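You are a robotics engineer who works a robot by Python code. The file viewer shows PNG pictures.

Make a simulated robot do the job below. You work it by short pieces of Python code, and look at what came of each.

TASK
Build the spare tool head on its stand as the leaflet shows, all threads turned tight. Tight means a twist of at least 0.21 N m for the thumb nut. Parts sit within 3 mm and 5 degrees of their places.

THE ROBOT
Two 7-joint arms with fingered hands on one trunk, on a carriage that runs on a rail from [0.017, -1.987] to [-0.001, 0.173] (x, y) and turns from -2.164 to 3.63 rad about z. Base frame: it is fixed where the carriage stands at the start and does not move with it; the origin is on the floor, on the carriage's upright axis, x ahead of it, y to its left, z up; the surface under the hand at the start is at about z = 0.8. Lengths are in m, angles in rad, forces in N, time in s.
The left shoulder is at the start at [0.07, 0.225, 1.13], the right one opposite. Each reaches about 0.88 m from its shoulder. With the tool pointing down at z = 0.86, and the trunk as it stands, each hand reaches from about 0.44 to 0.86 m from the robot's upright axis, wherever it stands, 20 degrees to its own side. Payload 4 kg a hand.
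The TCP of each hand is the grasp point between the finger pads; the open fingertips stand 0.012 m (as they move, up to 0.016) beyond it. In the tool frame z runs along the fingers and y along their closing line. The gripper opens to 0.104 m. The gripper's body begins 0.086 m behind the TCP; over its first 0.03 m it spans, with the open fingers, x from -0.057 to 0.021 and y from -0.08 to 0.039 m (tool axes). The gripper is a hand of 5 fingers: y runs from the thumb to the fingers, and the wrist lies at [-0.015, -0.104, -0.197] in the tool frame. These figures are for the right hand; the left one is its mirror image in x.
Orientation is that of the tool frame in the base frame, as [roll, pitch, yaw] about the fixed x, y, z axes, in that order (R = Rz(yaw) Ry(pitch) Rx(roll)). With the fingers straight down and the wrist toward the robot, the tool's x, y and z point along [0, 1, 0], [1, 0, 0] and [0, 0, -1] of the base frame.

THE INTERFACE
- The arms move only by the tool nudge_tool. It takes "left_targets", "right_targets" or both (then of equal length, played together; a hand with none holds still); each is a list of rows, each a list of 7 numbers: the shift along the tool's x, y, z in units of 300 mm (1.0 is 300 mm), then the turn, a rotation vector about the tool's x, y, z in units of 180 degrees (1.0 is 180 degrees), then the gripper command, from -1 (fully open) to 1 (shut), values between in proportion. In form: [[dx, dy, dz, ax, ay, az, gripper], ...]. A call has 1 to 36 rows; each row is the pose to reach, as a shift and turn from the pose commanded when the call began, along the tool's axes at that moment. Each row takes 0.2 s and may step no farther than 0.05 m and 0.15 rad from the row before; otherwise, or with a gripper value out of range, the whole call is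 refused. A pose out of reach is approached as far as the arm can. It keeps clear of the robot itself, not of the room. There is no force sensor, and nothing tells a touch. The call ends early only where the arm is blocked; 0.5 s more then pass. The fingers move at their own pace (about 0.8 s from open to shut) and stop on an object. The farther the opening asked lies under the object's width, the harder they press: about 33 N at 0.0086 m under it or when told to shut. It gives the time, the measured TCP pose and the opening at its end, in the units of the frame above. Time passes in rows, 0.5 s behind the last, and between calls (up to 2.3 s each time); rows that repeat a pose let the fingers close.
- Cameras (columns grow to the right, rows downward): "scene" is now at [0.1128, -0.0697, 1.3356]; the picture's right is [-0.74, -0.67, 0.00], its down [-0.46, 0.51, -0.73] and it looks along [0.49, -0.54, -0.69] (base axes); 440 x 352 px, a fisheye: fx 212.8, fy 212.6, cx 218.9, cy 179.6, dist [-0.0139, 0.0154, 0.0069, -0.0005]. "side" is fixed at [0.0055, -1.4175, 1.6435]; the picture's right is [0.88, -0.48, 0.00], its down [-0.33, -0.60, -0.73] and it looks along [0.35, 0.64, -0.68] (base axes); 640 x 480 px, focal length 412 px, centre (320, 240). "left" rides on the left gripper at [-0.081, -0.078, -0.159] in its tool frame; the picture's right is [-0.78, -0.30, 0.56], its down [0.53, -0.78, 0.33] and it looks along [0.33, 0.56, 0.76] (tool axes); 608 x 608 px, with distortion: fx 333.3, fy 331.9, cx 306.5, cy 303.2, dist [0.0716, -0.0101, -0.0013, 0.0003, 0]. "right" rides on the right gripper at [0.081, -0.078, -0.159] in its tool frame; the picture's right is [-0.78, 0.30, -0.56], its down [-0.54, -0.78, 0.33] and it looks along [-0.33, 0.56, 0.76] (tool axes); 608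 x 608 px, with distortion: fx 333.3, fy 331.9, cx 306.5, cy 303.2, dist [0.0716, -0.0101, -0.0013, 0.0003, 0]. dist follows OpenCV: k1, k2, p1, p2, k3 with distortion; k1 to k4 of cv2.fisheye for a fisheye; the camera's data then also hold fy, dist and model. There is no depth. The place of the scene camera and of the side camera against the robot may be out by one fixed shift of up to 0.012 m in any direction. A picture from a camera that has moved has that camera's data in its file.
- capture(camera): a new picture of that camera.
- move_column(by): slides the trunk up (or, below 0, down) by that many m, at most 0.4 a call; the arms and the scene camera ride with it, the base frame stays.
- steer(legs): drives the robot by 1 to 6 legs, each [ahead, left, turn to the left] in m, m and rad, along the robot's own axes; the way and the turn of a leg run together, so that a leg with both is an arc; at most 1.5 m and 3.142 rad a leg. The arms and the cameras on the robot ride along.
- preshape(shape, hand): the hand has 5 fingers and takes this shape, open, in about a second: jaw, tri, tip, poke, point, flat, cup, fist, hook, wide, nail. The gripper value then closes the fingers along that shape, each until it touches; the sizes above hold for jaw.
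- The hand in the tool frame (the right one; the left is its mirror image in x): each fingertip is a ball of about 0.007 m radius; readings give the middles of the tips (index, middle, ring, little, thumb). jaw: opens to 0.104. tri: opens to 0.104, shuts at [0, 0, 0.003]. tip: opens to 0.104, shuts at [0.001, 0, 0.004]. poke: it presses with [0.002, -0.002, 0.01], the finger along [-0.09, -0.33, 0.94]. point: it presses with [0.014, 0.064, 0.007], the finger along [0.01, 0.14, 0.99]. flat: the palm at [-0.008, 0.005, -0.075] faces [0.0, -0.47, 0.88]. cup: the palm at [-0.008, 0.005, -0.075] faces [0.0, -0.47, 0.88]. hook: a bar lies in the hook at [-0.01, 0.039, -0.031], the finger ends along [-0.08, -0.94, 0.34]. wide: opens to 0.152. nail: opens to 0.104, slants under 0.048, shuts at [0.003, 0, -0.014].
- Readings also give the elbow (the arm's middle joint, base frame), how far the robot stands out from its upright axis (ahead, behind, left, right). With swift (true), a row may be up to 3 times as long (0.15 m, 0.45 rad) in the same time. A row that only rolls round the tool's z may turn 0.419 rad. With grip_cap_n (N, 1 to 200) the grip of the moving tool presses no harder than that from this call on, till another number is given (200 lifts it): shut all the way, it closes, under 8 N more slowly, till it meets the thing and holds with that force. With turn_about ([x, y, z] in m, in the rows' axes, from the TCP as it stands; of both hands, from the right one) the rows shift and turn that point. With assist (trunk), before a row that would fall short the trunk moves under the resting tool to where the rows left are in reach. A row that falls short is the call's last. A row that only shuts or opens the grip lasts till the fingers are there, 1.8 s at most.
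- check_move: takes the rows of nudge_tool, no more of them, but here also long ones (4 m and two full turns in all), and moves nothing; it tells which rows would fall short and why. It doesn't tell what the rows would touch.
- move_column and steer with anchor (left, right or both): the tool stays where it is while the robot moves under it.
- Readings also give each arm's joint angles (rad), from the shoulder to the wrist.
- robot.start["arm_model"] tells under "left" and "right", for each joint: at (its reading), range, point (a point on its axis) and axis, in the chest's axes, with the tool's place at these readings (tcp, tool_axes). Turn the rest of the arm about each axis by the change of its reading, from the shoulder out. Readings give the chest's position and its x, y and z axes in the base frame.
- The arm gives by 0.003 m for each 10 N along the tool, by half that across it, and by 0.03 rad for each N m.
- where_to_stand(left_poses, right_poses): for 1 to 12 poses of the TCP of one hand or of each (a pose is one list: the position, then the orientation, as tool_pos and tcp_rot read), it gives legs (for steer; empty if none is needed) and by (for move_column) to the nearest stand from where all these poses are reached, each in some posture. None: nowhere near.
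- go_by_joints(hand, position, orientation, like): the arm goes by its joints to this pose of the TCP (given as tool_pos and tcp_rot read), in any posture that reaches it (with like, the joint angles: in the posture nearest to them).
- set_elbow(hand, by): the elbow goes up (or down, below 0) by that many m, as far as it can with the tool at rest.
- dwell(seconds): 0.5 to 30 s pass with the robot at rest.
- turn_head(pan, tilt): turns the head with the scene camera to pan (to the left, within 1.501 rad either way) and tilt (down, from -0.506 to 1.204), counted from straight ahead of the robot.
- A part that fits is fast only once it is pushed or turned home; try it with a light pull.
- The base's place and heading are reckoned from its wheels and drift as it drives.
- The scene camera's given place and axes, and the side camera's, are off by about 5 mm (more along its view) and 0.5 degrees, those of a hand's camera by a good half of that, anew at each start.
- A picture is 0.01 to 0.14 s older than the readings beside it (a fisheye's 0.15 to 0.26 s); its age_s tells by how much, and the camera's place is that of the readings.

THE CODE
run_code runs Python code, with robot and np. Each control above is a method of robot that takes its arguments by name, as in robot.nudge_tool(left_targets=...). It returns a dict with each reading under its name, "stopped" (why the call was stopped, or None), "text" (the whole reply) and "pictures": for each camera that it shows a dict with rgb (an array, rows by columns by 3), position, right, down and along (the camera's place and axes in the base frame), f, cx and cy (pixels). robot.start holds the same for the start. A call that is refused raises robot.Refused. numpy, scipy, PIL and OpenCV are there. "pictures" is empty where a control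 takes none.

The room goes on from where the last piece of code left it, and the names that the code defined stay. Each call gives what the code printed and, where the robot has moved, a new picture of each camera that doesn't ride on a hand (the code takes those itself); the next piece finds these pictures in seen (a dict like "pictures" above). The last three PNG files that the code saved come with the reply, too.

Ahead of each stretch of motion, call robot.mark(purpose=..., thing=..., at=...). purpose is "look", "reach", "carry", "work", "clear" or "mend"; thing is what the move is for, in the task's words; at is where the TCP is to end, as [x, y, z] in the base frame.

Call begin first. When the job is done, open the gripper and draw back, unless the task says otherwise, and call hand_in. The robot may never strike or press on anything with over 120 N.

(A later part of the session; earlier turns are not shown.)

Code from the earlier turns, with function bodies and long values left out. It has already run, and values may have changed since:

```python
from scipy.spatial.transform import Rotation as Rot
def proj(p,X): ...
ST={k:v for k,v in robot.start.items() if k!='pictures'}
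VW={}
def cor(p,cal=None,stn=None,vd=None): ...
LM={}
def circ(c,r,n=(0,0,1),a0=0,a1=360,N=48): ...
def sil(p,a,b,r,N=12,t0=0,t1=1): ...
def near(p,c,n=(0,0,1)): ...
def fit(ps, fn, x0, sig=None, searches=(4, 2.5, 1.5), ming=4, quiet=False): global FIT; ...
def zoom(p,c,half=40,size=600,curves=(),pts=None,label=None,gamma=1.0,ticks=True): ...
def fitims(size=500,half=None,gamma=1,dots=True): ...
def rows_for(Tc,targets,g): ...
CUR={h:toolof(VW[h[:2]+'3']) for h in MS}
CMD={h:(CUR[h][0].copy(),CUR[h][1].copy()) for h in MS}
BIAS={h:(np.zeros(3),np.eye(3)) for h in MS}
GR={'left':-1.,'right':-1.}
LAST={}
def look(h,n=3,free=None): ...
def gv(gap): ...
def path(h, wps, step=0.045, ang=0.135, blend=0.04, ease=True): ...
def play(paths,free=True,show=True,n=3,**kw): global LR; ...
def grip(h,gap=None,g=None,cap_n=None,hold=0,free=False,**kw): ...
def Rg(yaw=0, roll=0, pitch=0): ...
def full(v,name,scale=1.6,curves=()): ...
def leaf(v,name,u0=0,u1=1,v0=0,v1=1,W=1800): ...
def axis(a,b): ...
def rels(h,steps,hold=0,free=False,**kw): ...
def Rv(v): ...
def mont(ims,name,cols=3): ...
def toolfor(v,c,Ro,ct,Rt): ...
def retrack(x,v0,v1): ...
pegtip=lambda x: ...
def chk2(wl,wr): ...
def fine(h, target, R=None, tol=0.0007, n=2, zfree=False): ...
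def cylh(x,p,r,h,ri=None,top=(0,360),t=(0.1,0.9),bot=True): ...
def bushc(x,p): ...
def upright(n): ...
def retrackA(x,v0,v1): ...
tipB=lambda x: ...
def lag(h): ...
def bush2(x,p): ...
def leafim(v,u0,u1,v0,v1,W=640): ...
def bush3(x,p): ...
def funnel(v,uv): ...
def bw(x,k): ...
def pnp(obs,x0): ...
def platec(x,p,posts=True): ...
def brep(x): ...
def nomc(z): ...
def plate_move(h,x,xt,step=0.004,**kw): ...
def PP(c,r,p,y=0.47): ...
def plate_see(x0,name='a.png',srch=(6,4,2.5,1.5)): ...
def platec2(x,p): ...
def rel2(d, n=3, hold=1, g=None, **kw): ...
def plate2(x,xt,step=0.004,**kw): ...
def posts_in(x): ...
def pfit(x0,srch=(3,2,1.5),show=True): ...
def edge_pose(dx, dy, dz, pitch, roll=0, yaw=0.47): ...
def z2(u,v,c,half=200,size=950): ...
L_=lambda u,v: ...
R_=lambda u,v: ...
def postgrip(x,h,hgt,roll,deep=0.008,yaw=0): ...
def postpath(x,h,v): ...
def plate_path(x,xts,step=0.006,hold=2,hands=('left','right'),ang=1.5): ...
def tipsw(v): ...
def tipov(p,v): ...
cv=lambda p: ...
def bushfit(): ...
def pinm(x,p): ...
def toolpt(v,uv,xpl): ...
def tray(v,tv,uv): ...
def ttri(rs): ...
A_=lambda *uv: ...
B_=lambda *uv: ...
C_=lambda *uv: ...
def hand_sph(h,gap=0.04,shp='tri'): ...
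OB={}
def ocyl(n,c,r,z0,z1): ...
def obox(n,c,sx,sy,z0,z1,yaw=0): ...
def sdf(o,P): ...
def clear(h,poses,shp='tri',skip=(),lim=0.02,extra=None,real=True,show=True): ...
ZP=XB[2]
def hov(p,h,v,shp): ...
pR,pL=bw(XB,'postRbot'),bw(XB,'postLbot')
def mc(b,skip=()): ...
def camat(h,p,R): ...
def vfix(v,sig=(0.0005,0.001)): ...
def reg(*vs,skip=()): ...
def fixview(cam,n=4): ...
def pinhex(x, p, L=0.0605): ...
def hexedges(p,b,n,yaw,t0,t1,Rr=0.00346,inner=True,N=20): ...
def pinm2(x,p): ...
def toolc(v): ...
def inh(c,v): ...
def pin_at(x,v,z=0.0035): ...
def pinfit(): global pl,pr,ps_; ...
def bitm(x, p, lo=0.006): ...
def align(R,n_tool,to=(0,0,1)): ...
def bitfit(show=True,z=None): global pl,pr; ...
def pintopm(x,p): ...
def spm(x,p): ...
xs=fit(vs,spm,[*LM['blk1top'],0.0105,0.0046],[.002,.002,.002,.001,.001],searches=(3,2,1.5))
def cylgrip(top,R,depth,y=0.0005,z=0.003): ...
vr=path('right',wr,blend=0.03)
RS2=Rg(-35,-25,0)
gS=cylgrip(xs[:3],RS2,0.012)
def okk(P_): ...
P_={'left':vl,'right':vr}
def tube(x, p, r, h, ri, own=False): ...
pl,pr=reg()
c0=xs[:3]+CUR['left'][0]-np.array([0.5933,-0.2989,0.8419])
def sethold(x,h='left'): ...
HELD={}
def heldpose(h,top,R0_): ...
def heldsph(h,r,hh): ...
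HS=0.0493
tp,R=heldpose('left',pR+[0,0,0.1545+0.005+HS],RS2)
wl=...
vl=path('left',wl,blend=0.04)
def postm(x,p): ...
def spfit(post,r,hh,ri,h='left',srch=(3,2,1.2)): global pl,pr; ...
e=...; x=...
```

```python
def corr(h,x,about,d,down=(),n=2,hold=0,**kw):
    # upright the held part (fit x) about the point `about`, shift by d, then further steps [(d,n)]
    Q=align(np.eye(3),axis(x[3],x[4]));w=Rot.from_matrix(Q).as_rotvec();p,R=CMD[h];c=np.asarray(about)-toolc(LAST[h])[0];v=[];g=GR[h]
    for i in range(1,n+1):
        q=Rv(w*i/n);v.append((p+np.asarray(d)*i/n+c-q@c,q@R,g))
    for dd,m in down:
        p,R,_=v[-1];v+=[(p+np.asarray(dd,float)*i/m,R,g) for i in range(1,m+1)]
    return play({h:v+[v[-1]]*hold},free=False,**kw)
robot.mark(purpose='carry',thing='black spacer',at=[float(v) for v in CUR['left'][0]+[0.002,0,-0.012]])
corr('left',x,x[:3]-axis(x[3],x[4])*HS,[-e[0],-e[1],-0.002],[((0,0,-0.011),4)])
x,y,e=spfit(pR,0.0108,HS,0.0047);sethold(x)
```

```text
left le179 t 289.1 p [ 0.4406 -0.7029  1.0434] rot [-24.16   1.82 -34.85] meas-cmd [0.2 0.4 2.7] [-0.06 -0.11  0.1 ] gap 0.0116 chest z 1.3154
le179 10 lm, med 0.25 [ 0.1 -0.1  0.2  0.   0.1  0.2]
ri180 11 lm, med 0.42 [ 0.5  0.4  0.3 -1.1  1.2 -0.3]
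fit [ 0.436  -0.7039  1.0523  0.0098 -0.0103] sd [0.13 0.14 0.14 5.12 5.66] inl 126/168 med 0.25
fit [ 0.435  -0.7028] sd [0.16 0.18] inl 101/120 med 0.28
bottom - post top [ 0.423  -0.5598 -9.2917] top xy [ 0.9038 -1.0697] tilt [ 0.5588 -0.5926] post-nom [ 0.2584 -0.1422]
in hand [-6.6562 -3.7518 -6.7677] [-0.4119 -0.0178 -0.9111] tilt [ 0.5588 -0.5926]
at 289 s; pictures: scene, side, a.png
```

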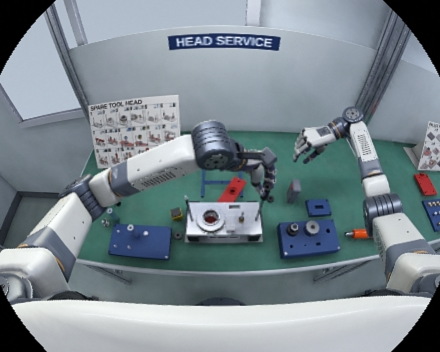

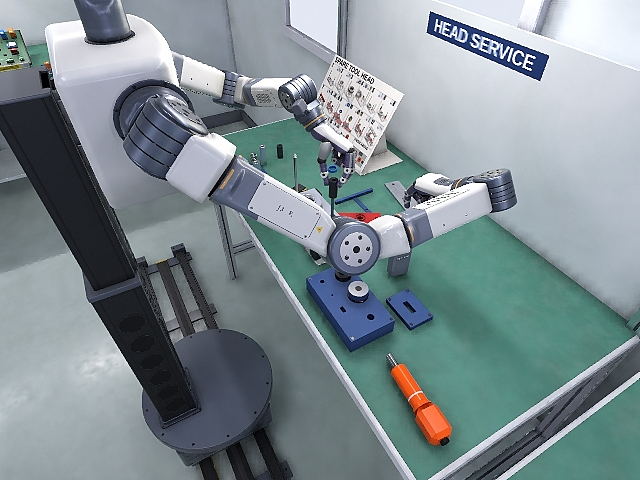

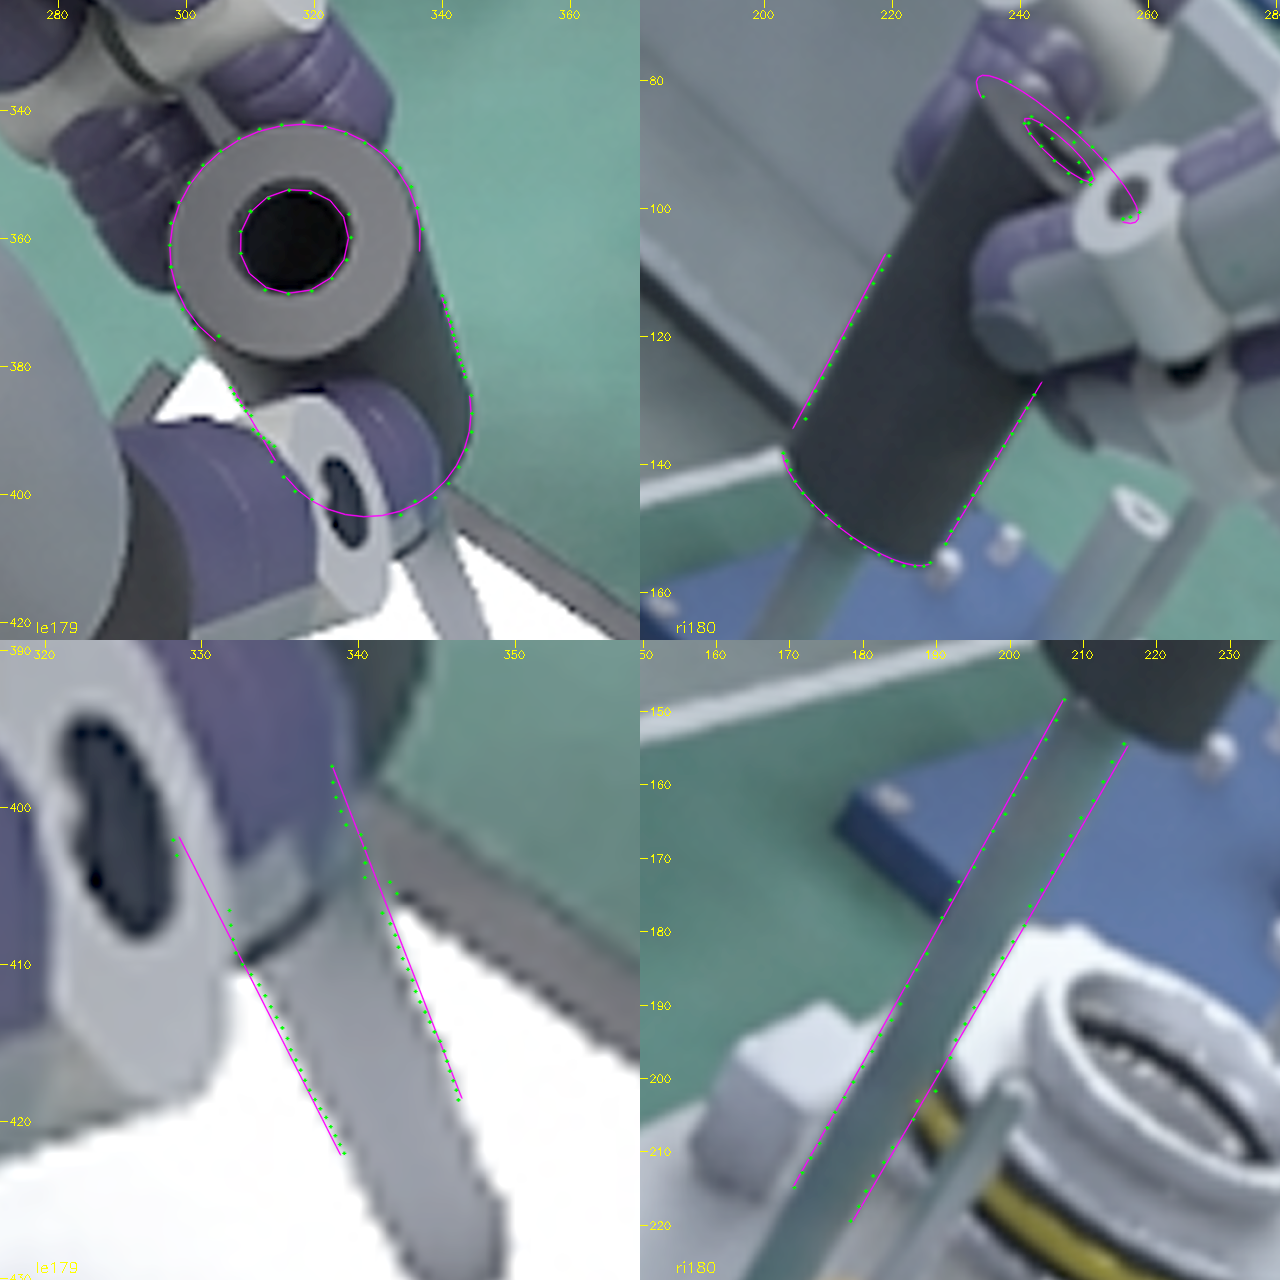

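```python
dz=-(0.1545+e[2])
fin=[(CUR['left'][0]+[0,0,dz*t],CUR['left'][1],gv(0.032)) for t in(0.6,0.8,1.0)];clear('left',fin,lim=0.04)
def forearm(h):
    tp,tR=CUR[h];w=tp+tR@np.array([-0.015 if h=='right' else 0.015,-0.104,-0.197]);el=np.array(ST[h+'_elbow']);P=w+np.outer(np.linspace(0,1,20),el-w)
    print(h,'forearm',{n:round(float((sdf(o,P)-0.05).min()*1000)) for n,o in OB.items() if (sdf(o,P)-0.05).min()<0.08},'wrist',w,'elbow',el)
robot.mark(purpose='carry',thing='black spacer',at=[float(v) for v in fin[-1][0]])
x2=x.copy();x2[3:5]*=0.5
corr('left',x2,x[:3]-axis(x[3],x[4])*HS,[-0.0003,0.0004,-0.012],[((0,0,-0.028),3),((0,0,-0.06),4)])
forearm('left');x,y,e=spfit(pR,0.0108,HS,0.0047);sethold(x)
```

```text
left clear: {'postR': (np.float64(7.8), 'thumb', 0), 'pin': (np.float64(12.6), 'thumb', 2), 'base': (np.float64(25.4), 'middle', 2), 'bush': (np.float64(32.4), 'thumb', 2)}
left le181 t 291.3 p [ 0.4413 -0.7031  0.9442] rot [-23.88   1.43 -34.9 ] meas-cmd [ 1.4 -0.3  3.5] [ 0.24 -0.32  0.05] gap 0.0118 chest z 1.3153
left forearm {'postL': 60} wrist [ 0.413  -0.5694  1.1208] elbow [ 0.3154 -0.2652  1.0939]
le181 7 lm, med 0.31 [ 0.4  0.4  0.3 -0.6  0.6  0.8]
ri182 9 lm, med 0.23 [ 0.1  0.3  0.2 -0.7  0.  -0.1]
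fit [ 0.435  -0.7033  0.9526 -0.0081 -0.0002] sd [0.15 0.16 0.17 4.91 6.12] inl 116/168 med 0.28
fit [ 0.4353 -0.7034] sd [0.17 0.2 ] inl 75/120 med 0.21
bottom - post top [   0.172     0.1286 -108.982 ] top xy [-0.2259  0.1203] tilt [-0.4625 -0.0096] post-nom [ 0.4837 -0.7067]
in hand [-6.6933 -4.8196 -6.6902] [-0.4088 -0.0322 -0.9121] tilt [-0.4625 -0.0096]
at 291 s; pictures: scene, side, a.png
```

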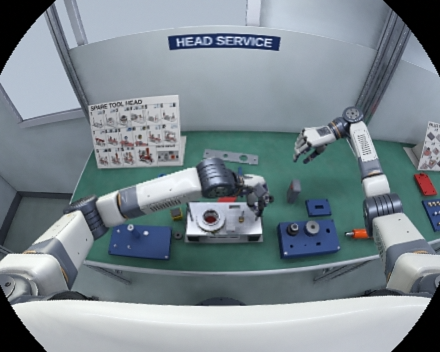

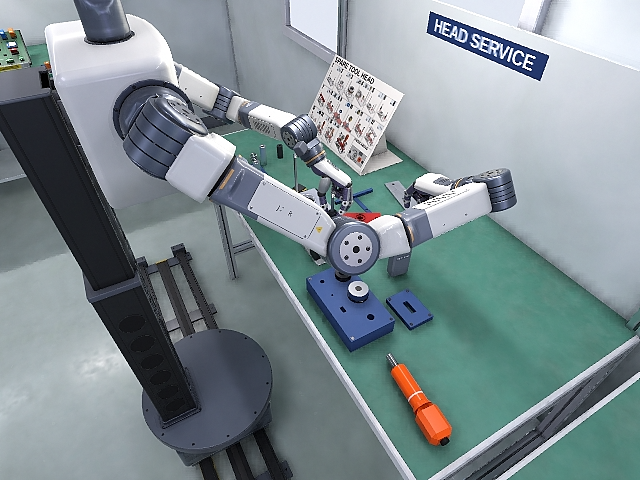

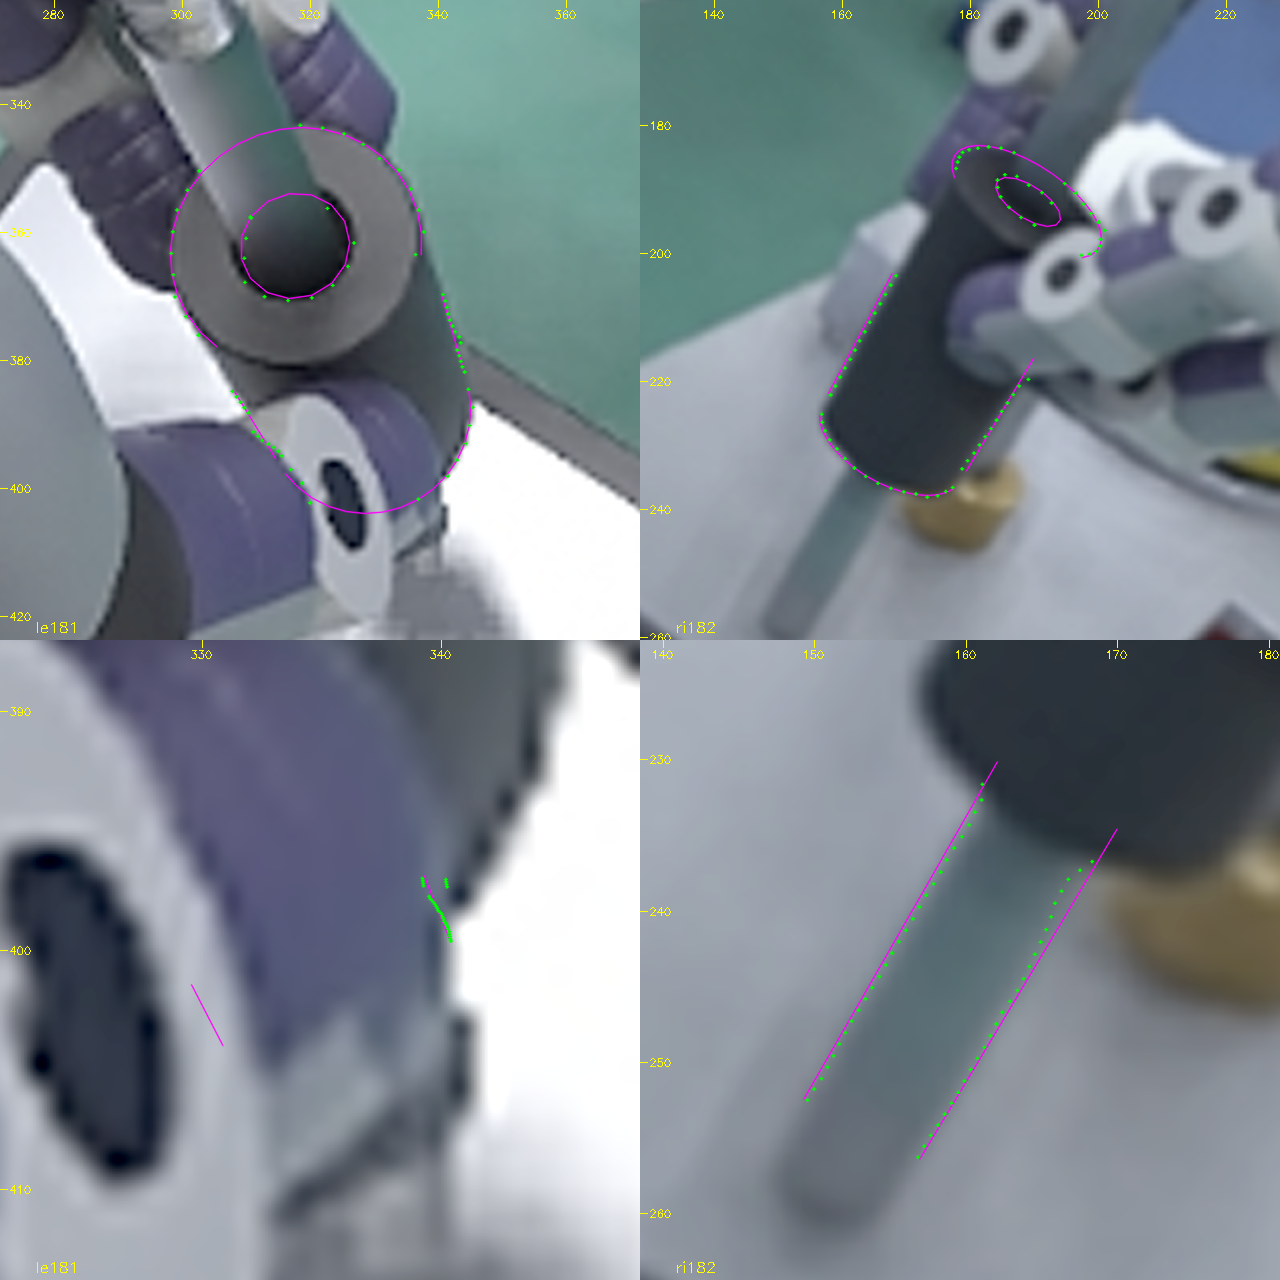

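```python
rem=0.1545+e[2]
robot.mark(purpose='carry',thing='black spacer',at=[float(v) for v in CUR['left'][0]-[0,0,rem]])
rels('left',[((-0.0003,0.0003,-(rem-0.006)),3),((0,0,-0.006),2)])
forearm('left');clear('left',[(CUR['left'][0],CUR['left'][1],gv(0.038))])
robot.mark(purpose='clear',thing='black spacer',at=[float(v) for v in CUR['left'][0]])
grip('left',gap=0.038,free=True)
def seatfit(post,r,ri,hh,z0):
    global pl,pr
    look('right');pl,pr=reg()
    x=fit([pl,pr],lambda x,p:tube(np.r_[x,0,0],p,r,hh,ri)[:3]+[circ(x,r,N=30)],[*post[:2],z0+hh],[.001,.001,.003],searches=(3,2,1.2));mont(fitims(640,gamma=0.7,half=50),'a.png',2);print('top above plate',(x[2]-ZP)*1000,(x[:2]-post[:2])*1000);return x
x=seatfit(pR,0.0108,0.0047,HS,ZP)
vs=[cor(v) for v in VW if VW[v]['cam'] in('left','right') and 10<proj(cor(v),LM['blk2top']).min() and proj(cor(v),LM['blk2top']).max()<598];vs=sorted(vs,key=lambda p:np.linalg.norm(p['position']-LM['blk2top']))
print([p['name'] for p in vs][:20]);mont([zoom(p,LM['blk2top']-[0,0,0.02],35,400) for p in vs[:8]],'b.png',4)
```

```text
left le183 t 292.6 p [ 0.4401 -0.7016  0.8985] rot [-23.92   1.52 -34.91] meas-cmd [0.6 0.8 3.3] [ 0.26 -0.22  0.04] gap 0.0129 chest z 1.3153
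left forearm {'postL': 27} wrist [ 0.4122 -0.568   1.0752] elbow [ 0.2981 -0.2678  1.0788]
left clear: {'postR': (np.float64(11.9), 'thumb', 0), 'pin': (np.float64(12.7), 'thumb', 0)}
left le184 t 294.2 p [ 0.4394 -0.701   0.8977] rot [-23.86   1.54 -34.85] meas-cmd [-0.2  1.5  2.4] [ 0.32 -0.23  0.1 ] gap 0.037 chest z 1.3153
 tips [[-0.0094, 0.0258, 0.004], [0.0089, 0.0258, 0.0041], [0.0241, -0.0076, -0.0569], [0.0358, -0.0084, -0.0629], [0.0004, -0.0276, 0.0032]]
le184 12 lm, med 0.21 [ 0.2 -0.6  0.9  0.6  0.5  0.6]
ri185 11 lm, med 0.39 [-0.   0.2 -0.  -0.5  0.5 -0.5]
fit [ 0.4348 -0.7026  0.9077] sd [0.1 0.1 0.2] inl 113/148 med 0.18
top above plate 49.951204282077775 [-0.0328  0.0802]
['le14', 'le13', 'le15', 'le12', 'le16', 'le104', 'le1', 'le98', 'le103', 'le95', 'le93', 'le91', 'le89', 'le106', 'le87', 'le22', 'le21', 'le19', 'le20', 'le18']
at 294 s; pictures: scene, side, a.png, b.png
```

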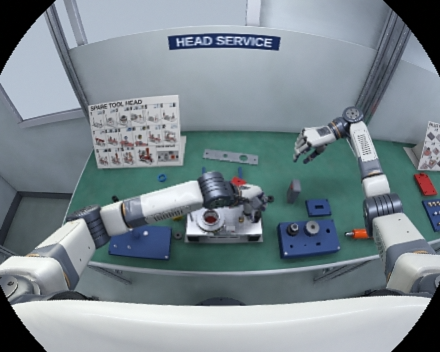

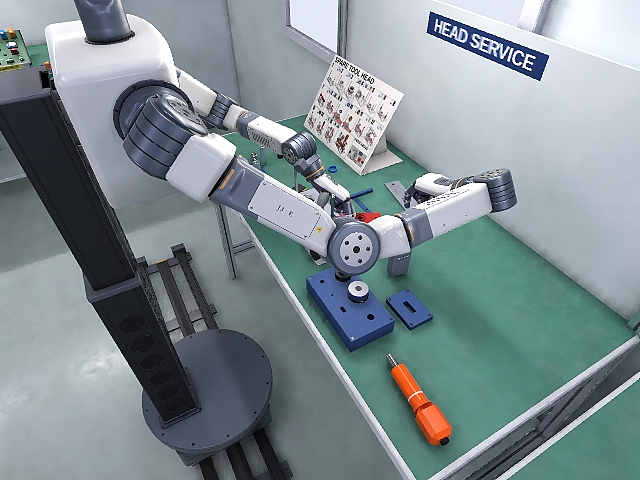

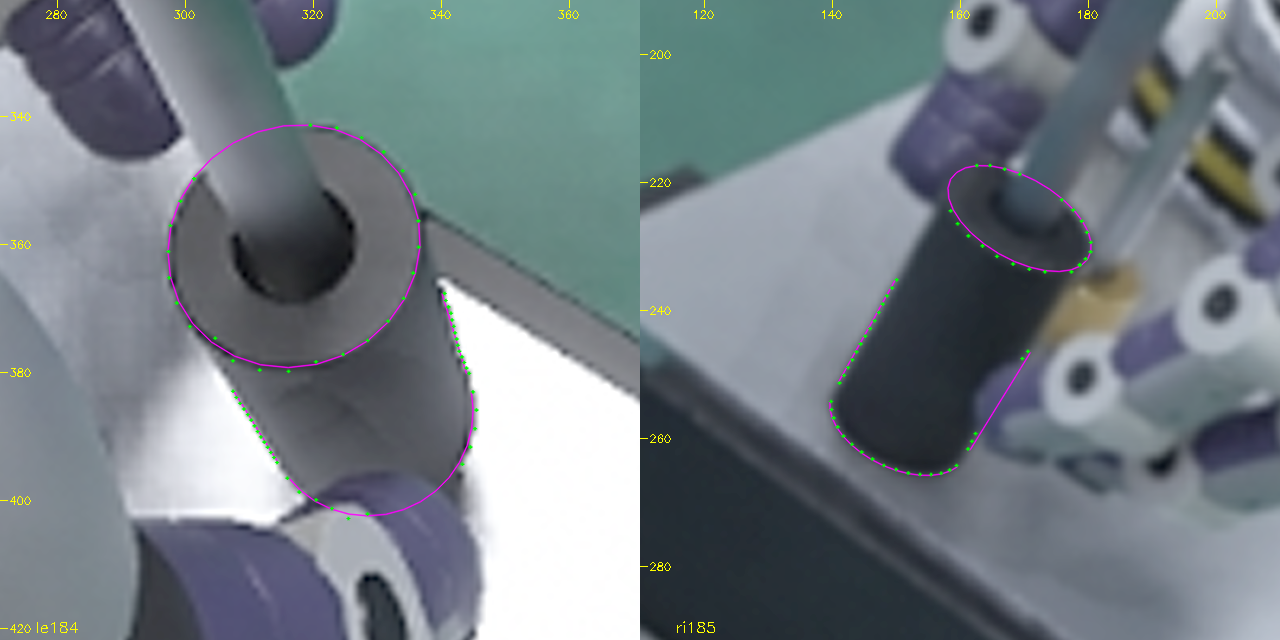

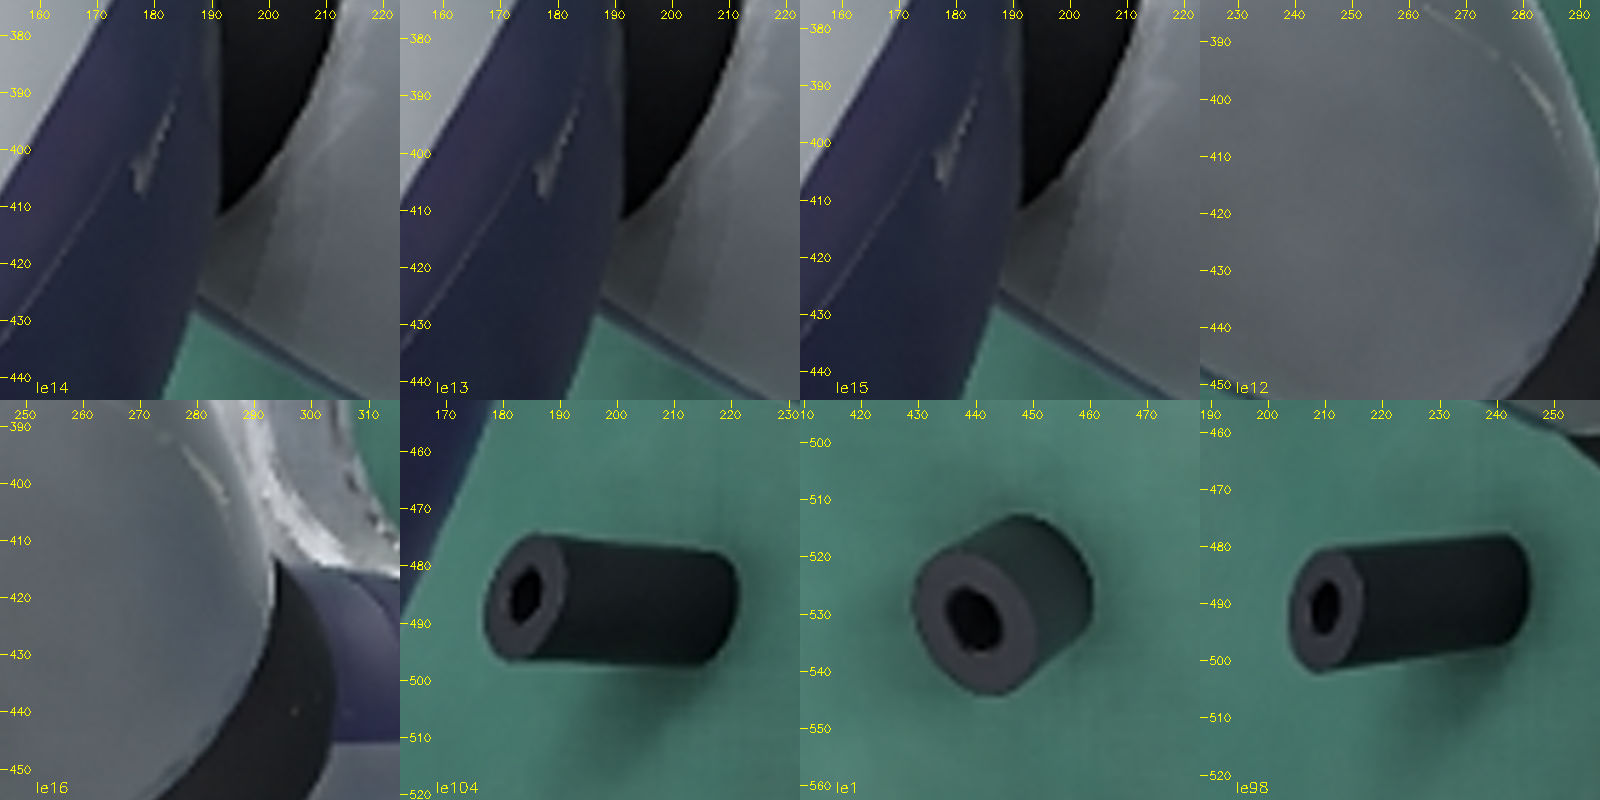

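```python
HS=0.050;ocyl('blkR',pR,0.0108,ZP,ZP+HS)
xs=fit([cor(v) for v in['le104','le1','le98','ri127','ri176']],lambda x,p:cylh(np.r_[x[:3],0,0],p,0.0108,HS,ri=0.0046),LM['blk2top'],[.002,.002,.001],searches=(3,2,1.5))
p0,R0_=CUR['left'];RS3=Rg(-25,-25,0);gS=cylgrip(xs,RS3,0.012)
wl=[(p0+[0,0,0.05],None,None,0.03),(p0+[0.035,0.04,0.125],None,None),(np.array([0.545,-0.50,1.03]),None,gv(0.046)),(np.array([0.53,-0.22,0.93]),RS3,None),(gS+[0,0,0.035],RS3,None,0.03),(gS,RS3,None,0.012)]
BIAS['left']=(np.array([0.000,0.0025,0.004]),BIAS['left'][1])
vl=path('left',wl,blend=0.04);b=clear('left',vl,real=False,lim=0.035);print(len(vl))
if okk({'left':vl}) and min(v[0] for v in b.values())>0.004:
    robot.mark(purpose='reach',thing='black spacer',at=[float(v) for v in gS])
    play({'left':vl},free=True)
    pl=reg(LAST['left'])[0]
    x=fit([pl],lambda x,p:cylh(np.r_[x[:3],0,0],p,0.0108,HS,ri=0.0045,bot=False,t=(0.1,0.8)),xs[:3],[.002,.002,0],searches=(4,2,1.5));mont(fitims(700,half=60,gamma=0.7),'a.png',1)
    print(inh(x-[0,0,0.012],LAST['left'])*1000,ST['left_fingertips']);full(pl,'b.png',2)
```

```text
fit [ 0.5204 -0.1716  0.8494] sd [0.09 0.12 0.17] inl 375/460 med 0.23
left clear: {'blkR': (np.float64(7.0), 'thumb', 0), 'blk2': (np.float64(12.3), 'middle', 19), 'postR': (np.float64(13.1), 'thumb', 1), 'pin': (np.float64(17.5), 'thumb', 0), 'table': (np.float64(26.1), 'middle', 20), 'sil2': (np.float64(30.7), 'thumb', 16)}
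21
every row is in reach
left le186 t 298.9 p [ 0.5223 -0.1719  0.8377] rot [-25.19  -0.12 -25.05] meas-cmd [1.8 0.8 1.6] [ 0.1  -0.26  0.04] gap 0.0439 chest z 1.3167
le186 4 lm, med 0.45 [-0.3  0.1 -0.6  1.1 -0.1 -0.9]
fit [ 0.5205 -0.1718  0.8494] sd [0.1  0.08 0.  ] inl 58/76 med 0.22
[-0.5204 -1.5355  1.1857] [[-0.0088, 0.0299, 0.0041], [0.0086, 0.03, 0.0041], [0.0252, -0.0074, -0.0557], [0.0364, -0.0082, -0.0611], [0.0, -0.0302, 0.0023]]
at 299 s; pictures: scene, side, a.png, b.png
```

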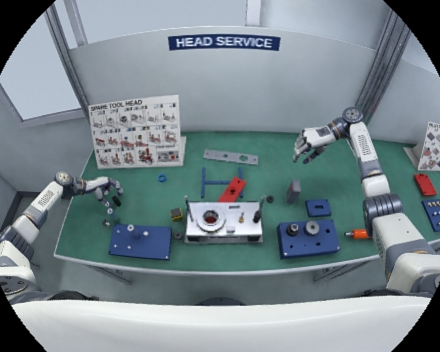

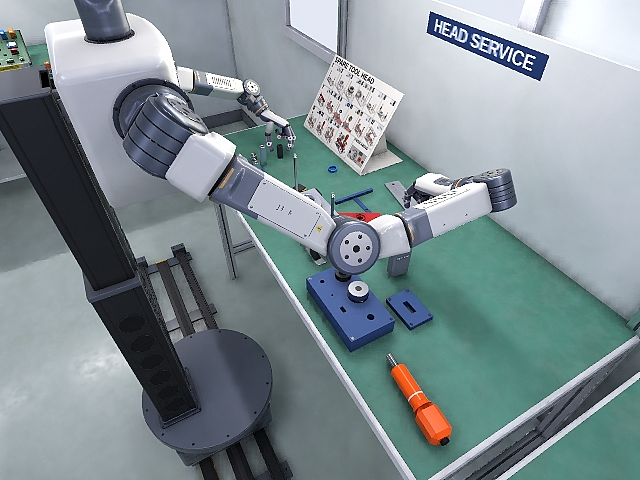

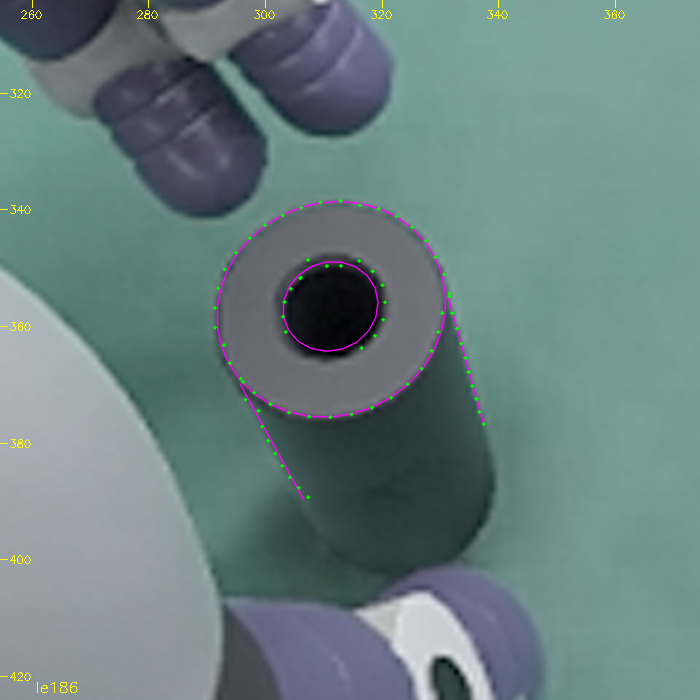

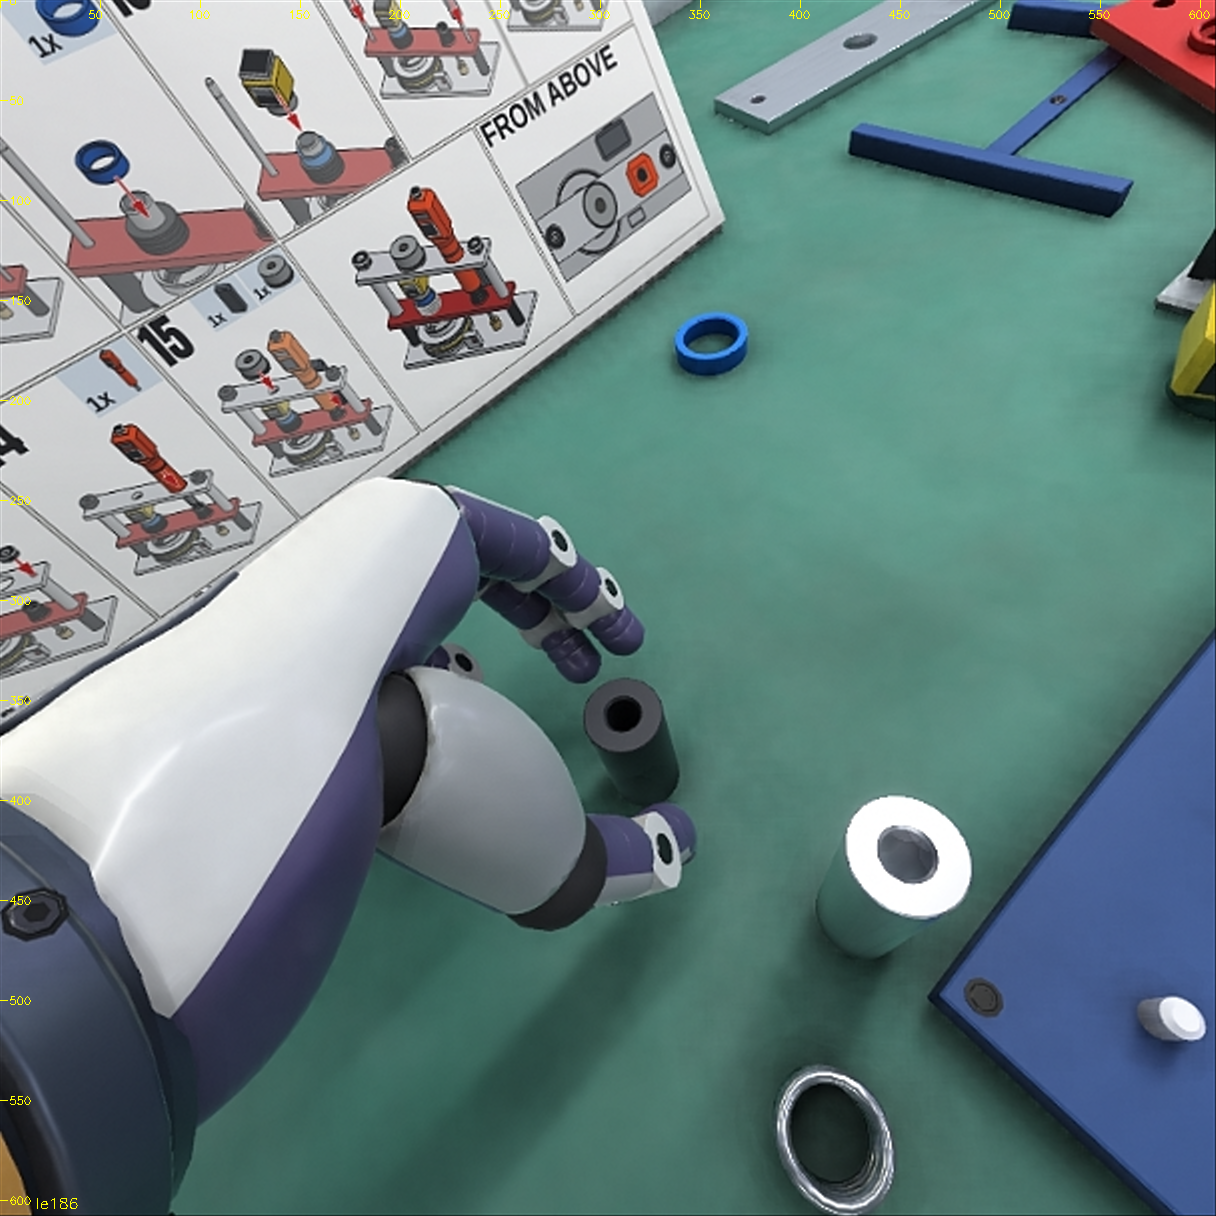

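```python
look('left',12);reg(LAST['left']);VL15=LAST['left']
leaf(VL15,'a.png',0.12,0.52,0.66,1.0,1700);leaf(VL15,'b.png',0.48,1.0,0.66,1.0,1800);leaf(VL15,'c.png',0.25,0.85,0.38,0.70,1800)
```

```text
le187 4 lm, med 0.46 [-0.3  0.1 -0.6  1.1 -0.1 -0.9]
at 299 s; pictures: a.png, b.png, c.png
```

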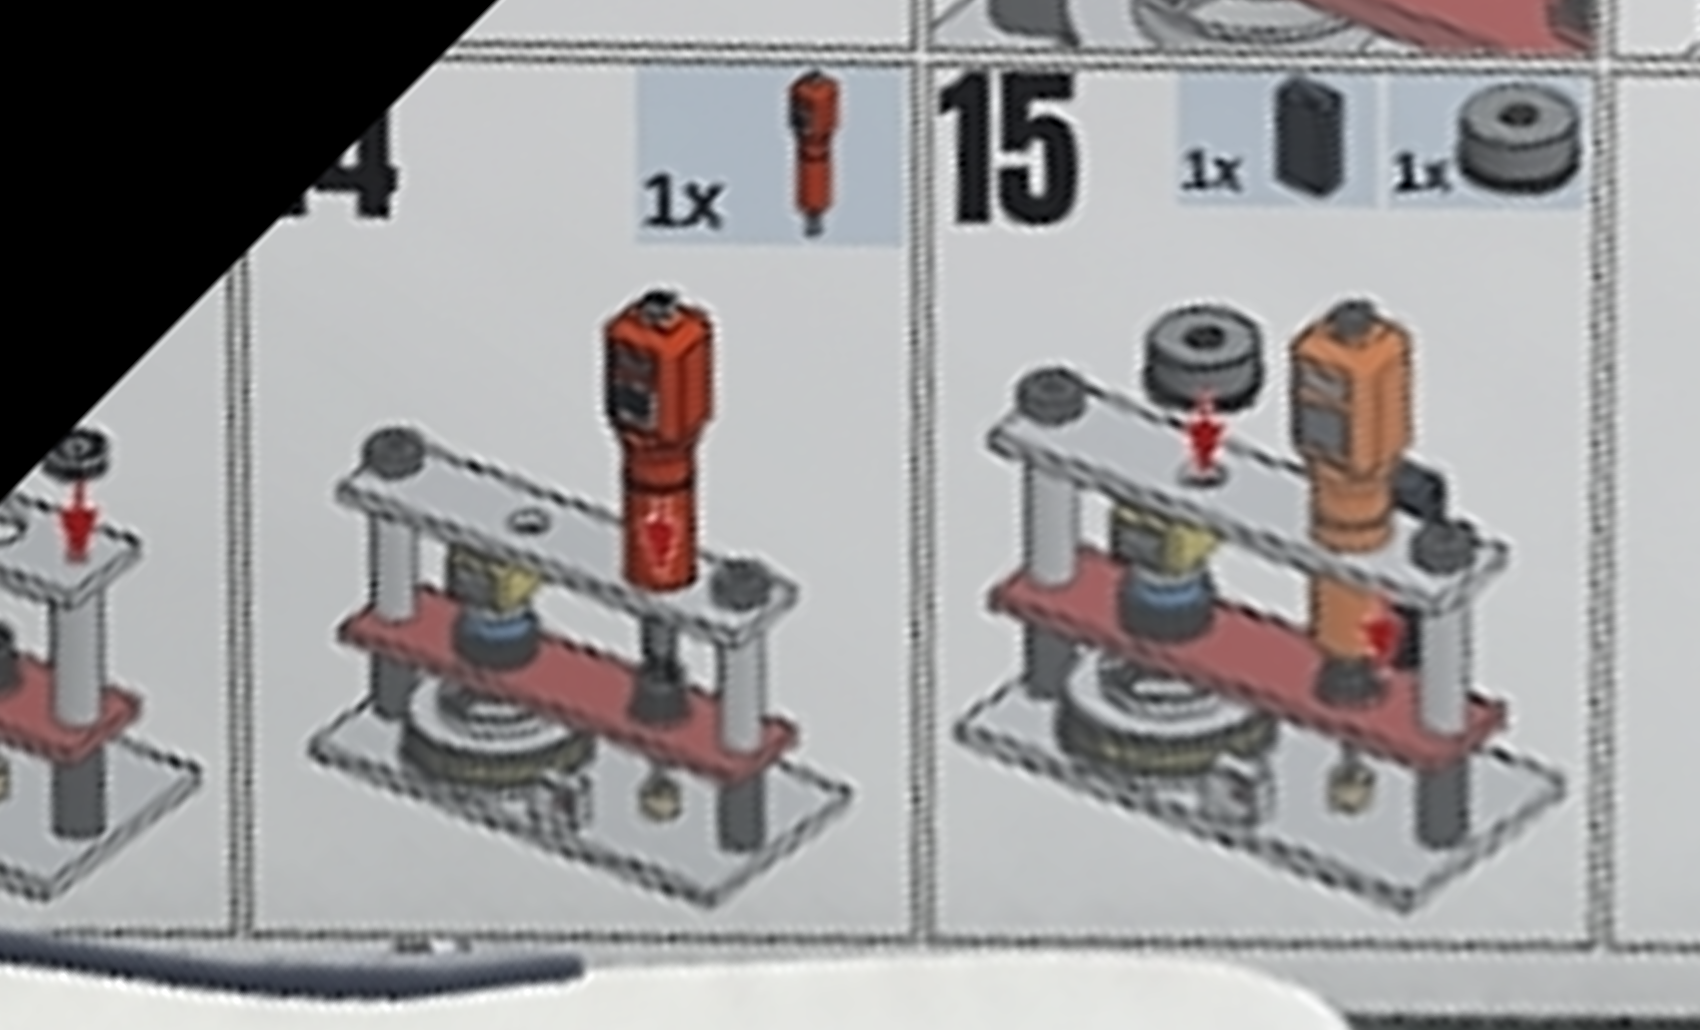

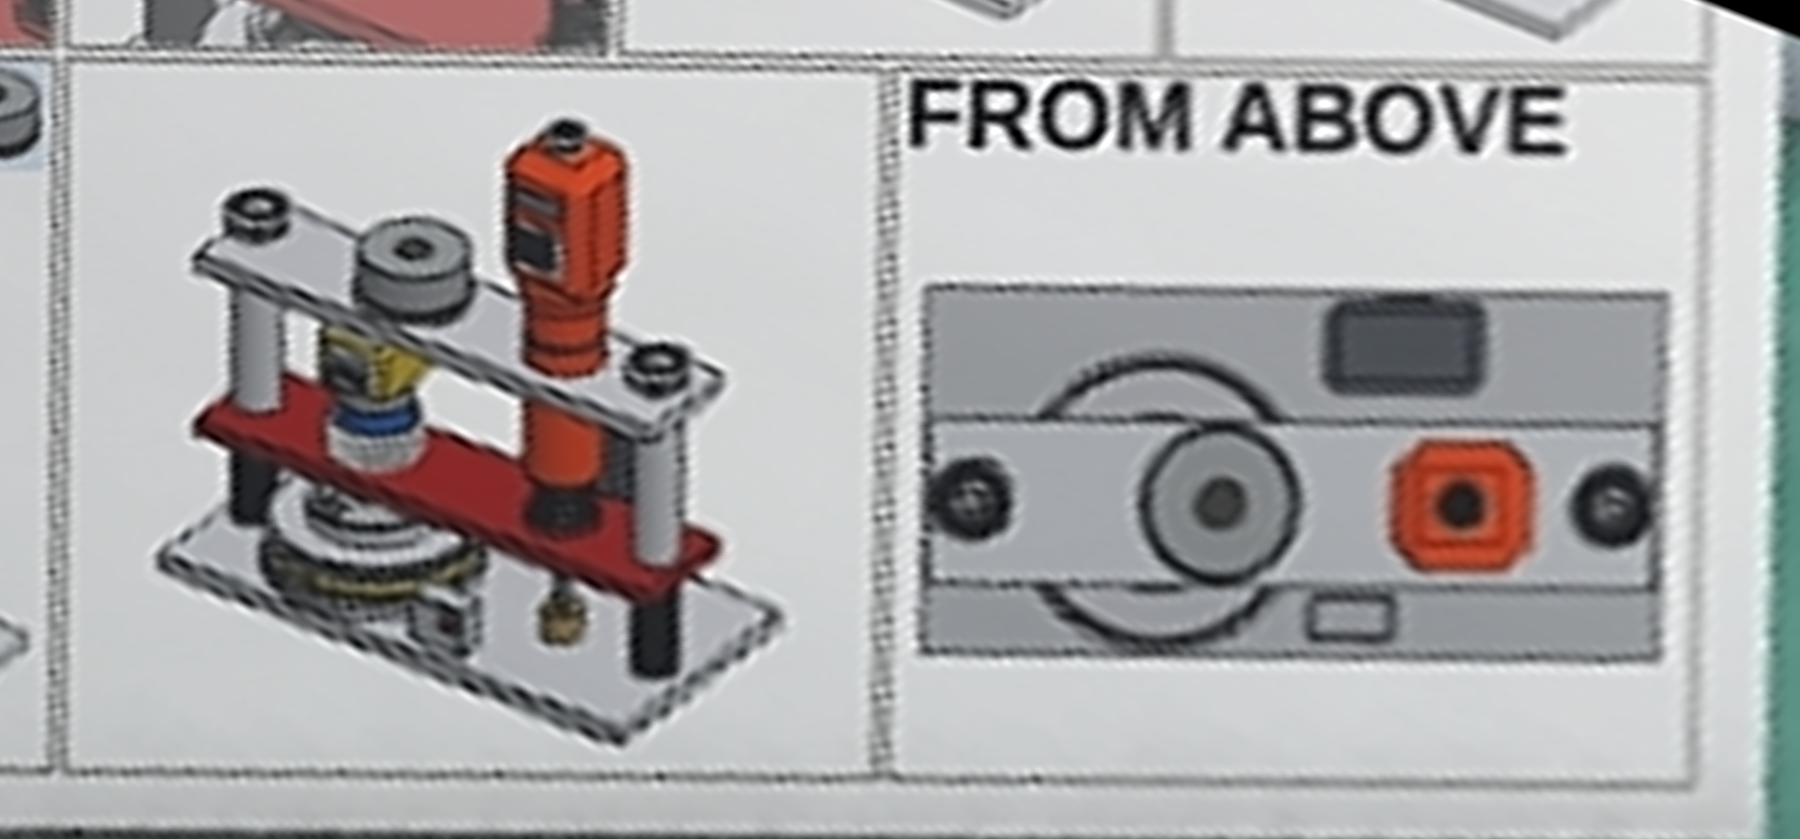

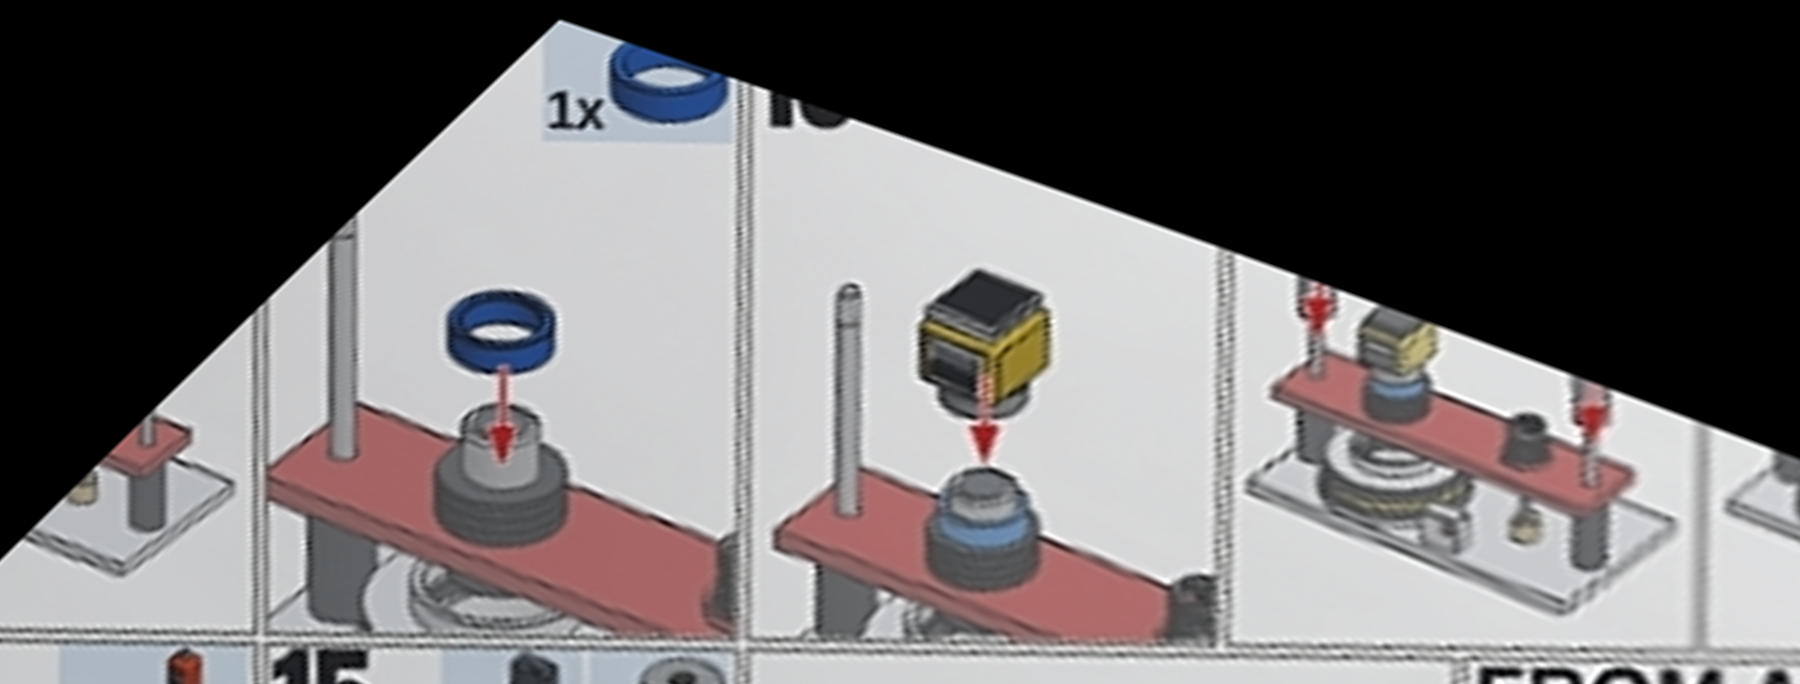

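```python
robot.mark(purpose='reach',thing='black spacer',at=[float(v) for v in CUR['left'][0]])
grip('left',g=1.0,cap_n=10,hold=1)
pl=reg(LAST['left'])[0]
x=fit([pl],lambda x,p:tube(x,p,0.0108,HS,0.0047),[*xs[:3],0,0],[.002,.002,.0003,.01,.01],searches=(4,2,1.5));sethold(x)
tp,R=heldpose('left',pL+[0,0,0.1545+0.006+HS],RS2);p0=CUR['left'][0]
wl=[(p0+[0,0,0.06],None,None,0.03),(np.array([0.47,-0.38,1.065]),R,None),(tp+[0,0,0.014],R,None,0.03),(tp,R,None,0.006)]
BIAS['left']=(np.array([0.000,0.001,0.0035]),BIAS['left'][1])
vl=path('left',wl,blend=0.04);OB.pop('blk2',None);b=clear('left',vl,real=False,lim=0.035,extra=heldsph('left',0.0108,HS))
if okk({'left':vl}) and ST['left_finger_gap']>0.008:
    robot.mark(purpose='carry',thing='black spacer',at=[float(v) for v in tp])
    play({'left':vl+[vl[-1]]},free=True)
    x,y,e=spfit(pL,0.0108,HS,0.0047,srch=(4,2,1.2));sethold(x)
```

```text
left le188 t 301.0 p [ 0.5225 -0.1721  0.8379] rot [-25.13  -0.12 -25.06] meas-cmd [2.  0.6 1.8] [ 0.15 -0.29  0.03] gap 0.0129 chest z 1.3167
 tips [[-0.009, 0.0116, 0.0039], [0.0097, 0.0125, 0.0046], [0.0253, -0.0071, -0.0624], [0.036, -0.0078, -0.0688], [-0.0005, -0.0175, 0.003]]
le188 3 lm, med 0.31 [-0.2 -0.4 -0.2  0.9 -0.2 -0.7]
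fit [ 0.5208 -0.1716  0.8494  0.0126  0.0172] sd [0.18 0.14 0.29 5.06 4.95] inl 54/84 med 0.27
in hand [-4.9032 -2.117  -9.8882] [-0.4062  0.0072 -0.9138] tilt [0.7225 0.9851]
left clear: {'postL': (np.float64(0.6), 'held', 14), 'table': (np.float64(10.5), 'held', 0)}
every row is in reach
left le189 t 304.4 p [ 0.4357 -0.4906  1.058 ] rot [-23.95  -0.02 -34.87] meas-cmd [0.5 1.5 4.2] [0.34 0.05 0.17] gap 0.0123 chest z 1.316
le189 18 lm, med 0.14 [ 0.8 -0.6 -0.2  0.5  0.4 -0.3]
ri190 10 lm, med 0.28 [ 0.1  0.2  0.2 -0.8 -0.1 -0.3]
fit [ 0.4336 -0.4904  1.0705  0.026   0.0287] sd [0.16 0.12 0.19 6.42 5.88] inl 113/168 med 0.25
fit [ 0.4333 -0.4904] sd [0.18 0.17] inl 89/120 med 0.18
bottom - post top [-0.9625 -1.4451  8.2517] top xy [ 0.3369 -0.0111] tilt [1.4901 1.6445] post-nom [ 0.1771 -0.087 ]
in hand [ -4.8011  -2.0488 -11.2198] [-0.3711  0.0056 -0.9286] tilt [1.4901 1.6445]
at 304 s; pictures: scene, side, a.png
```

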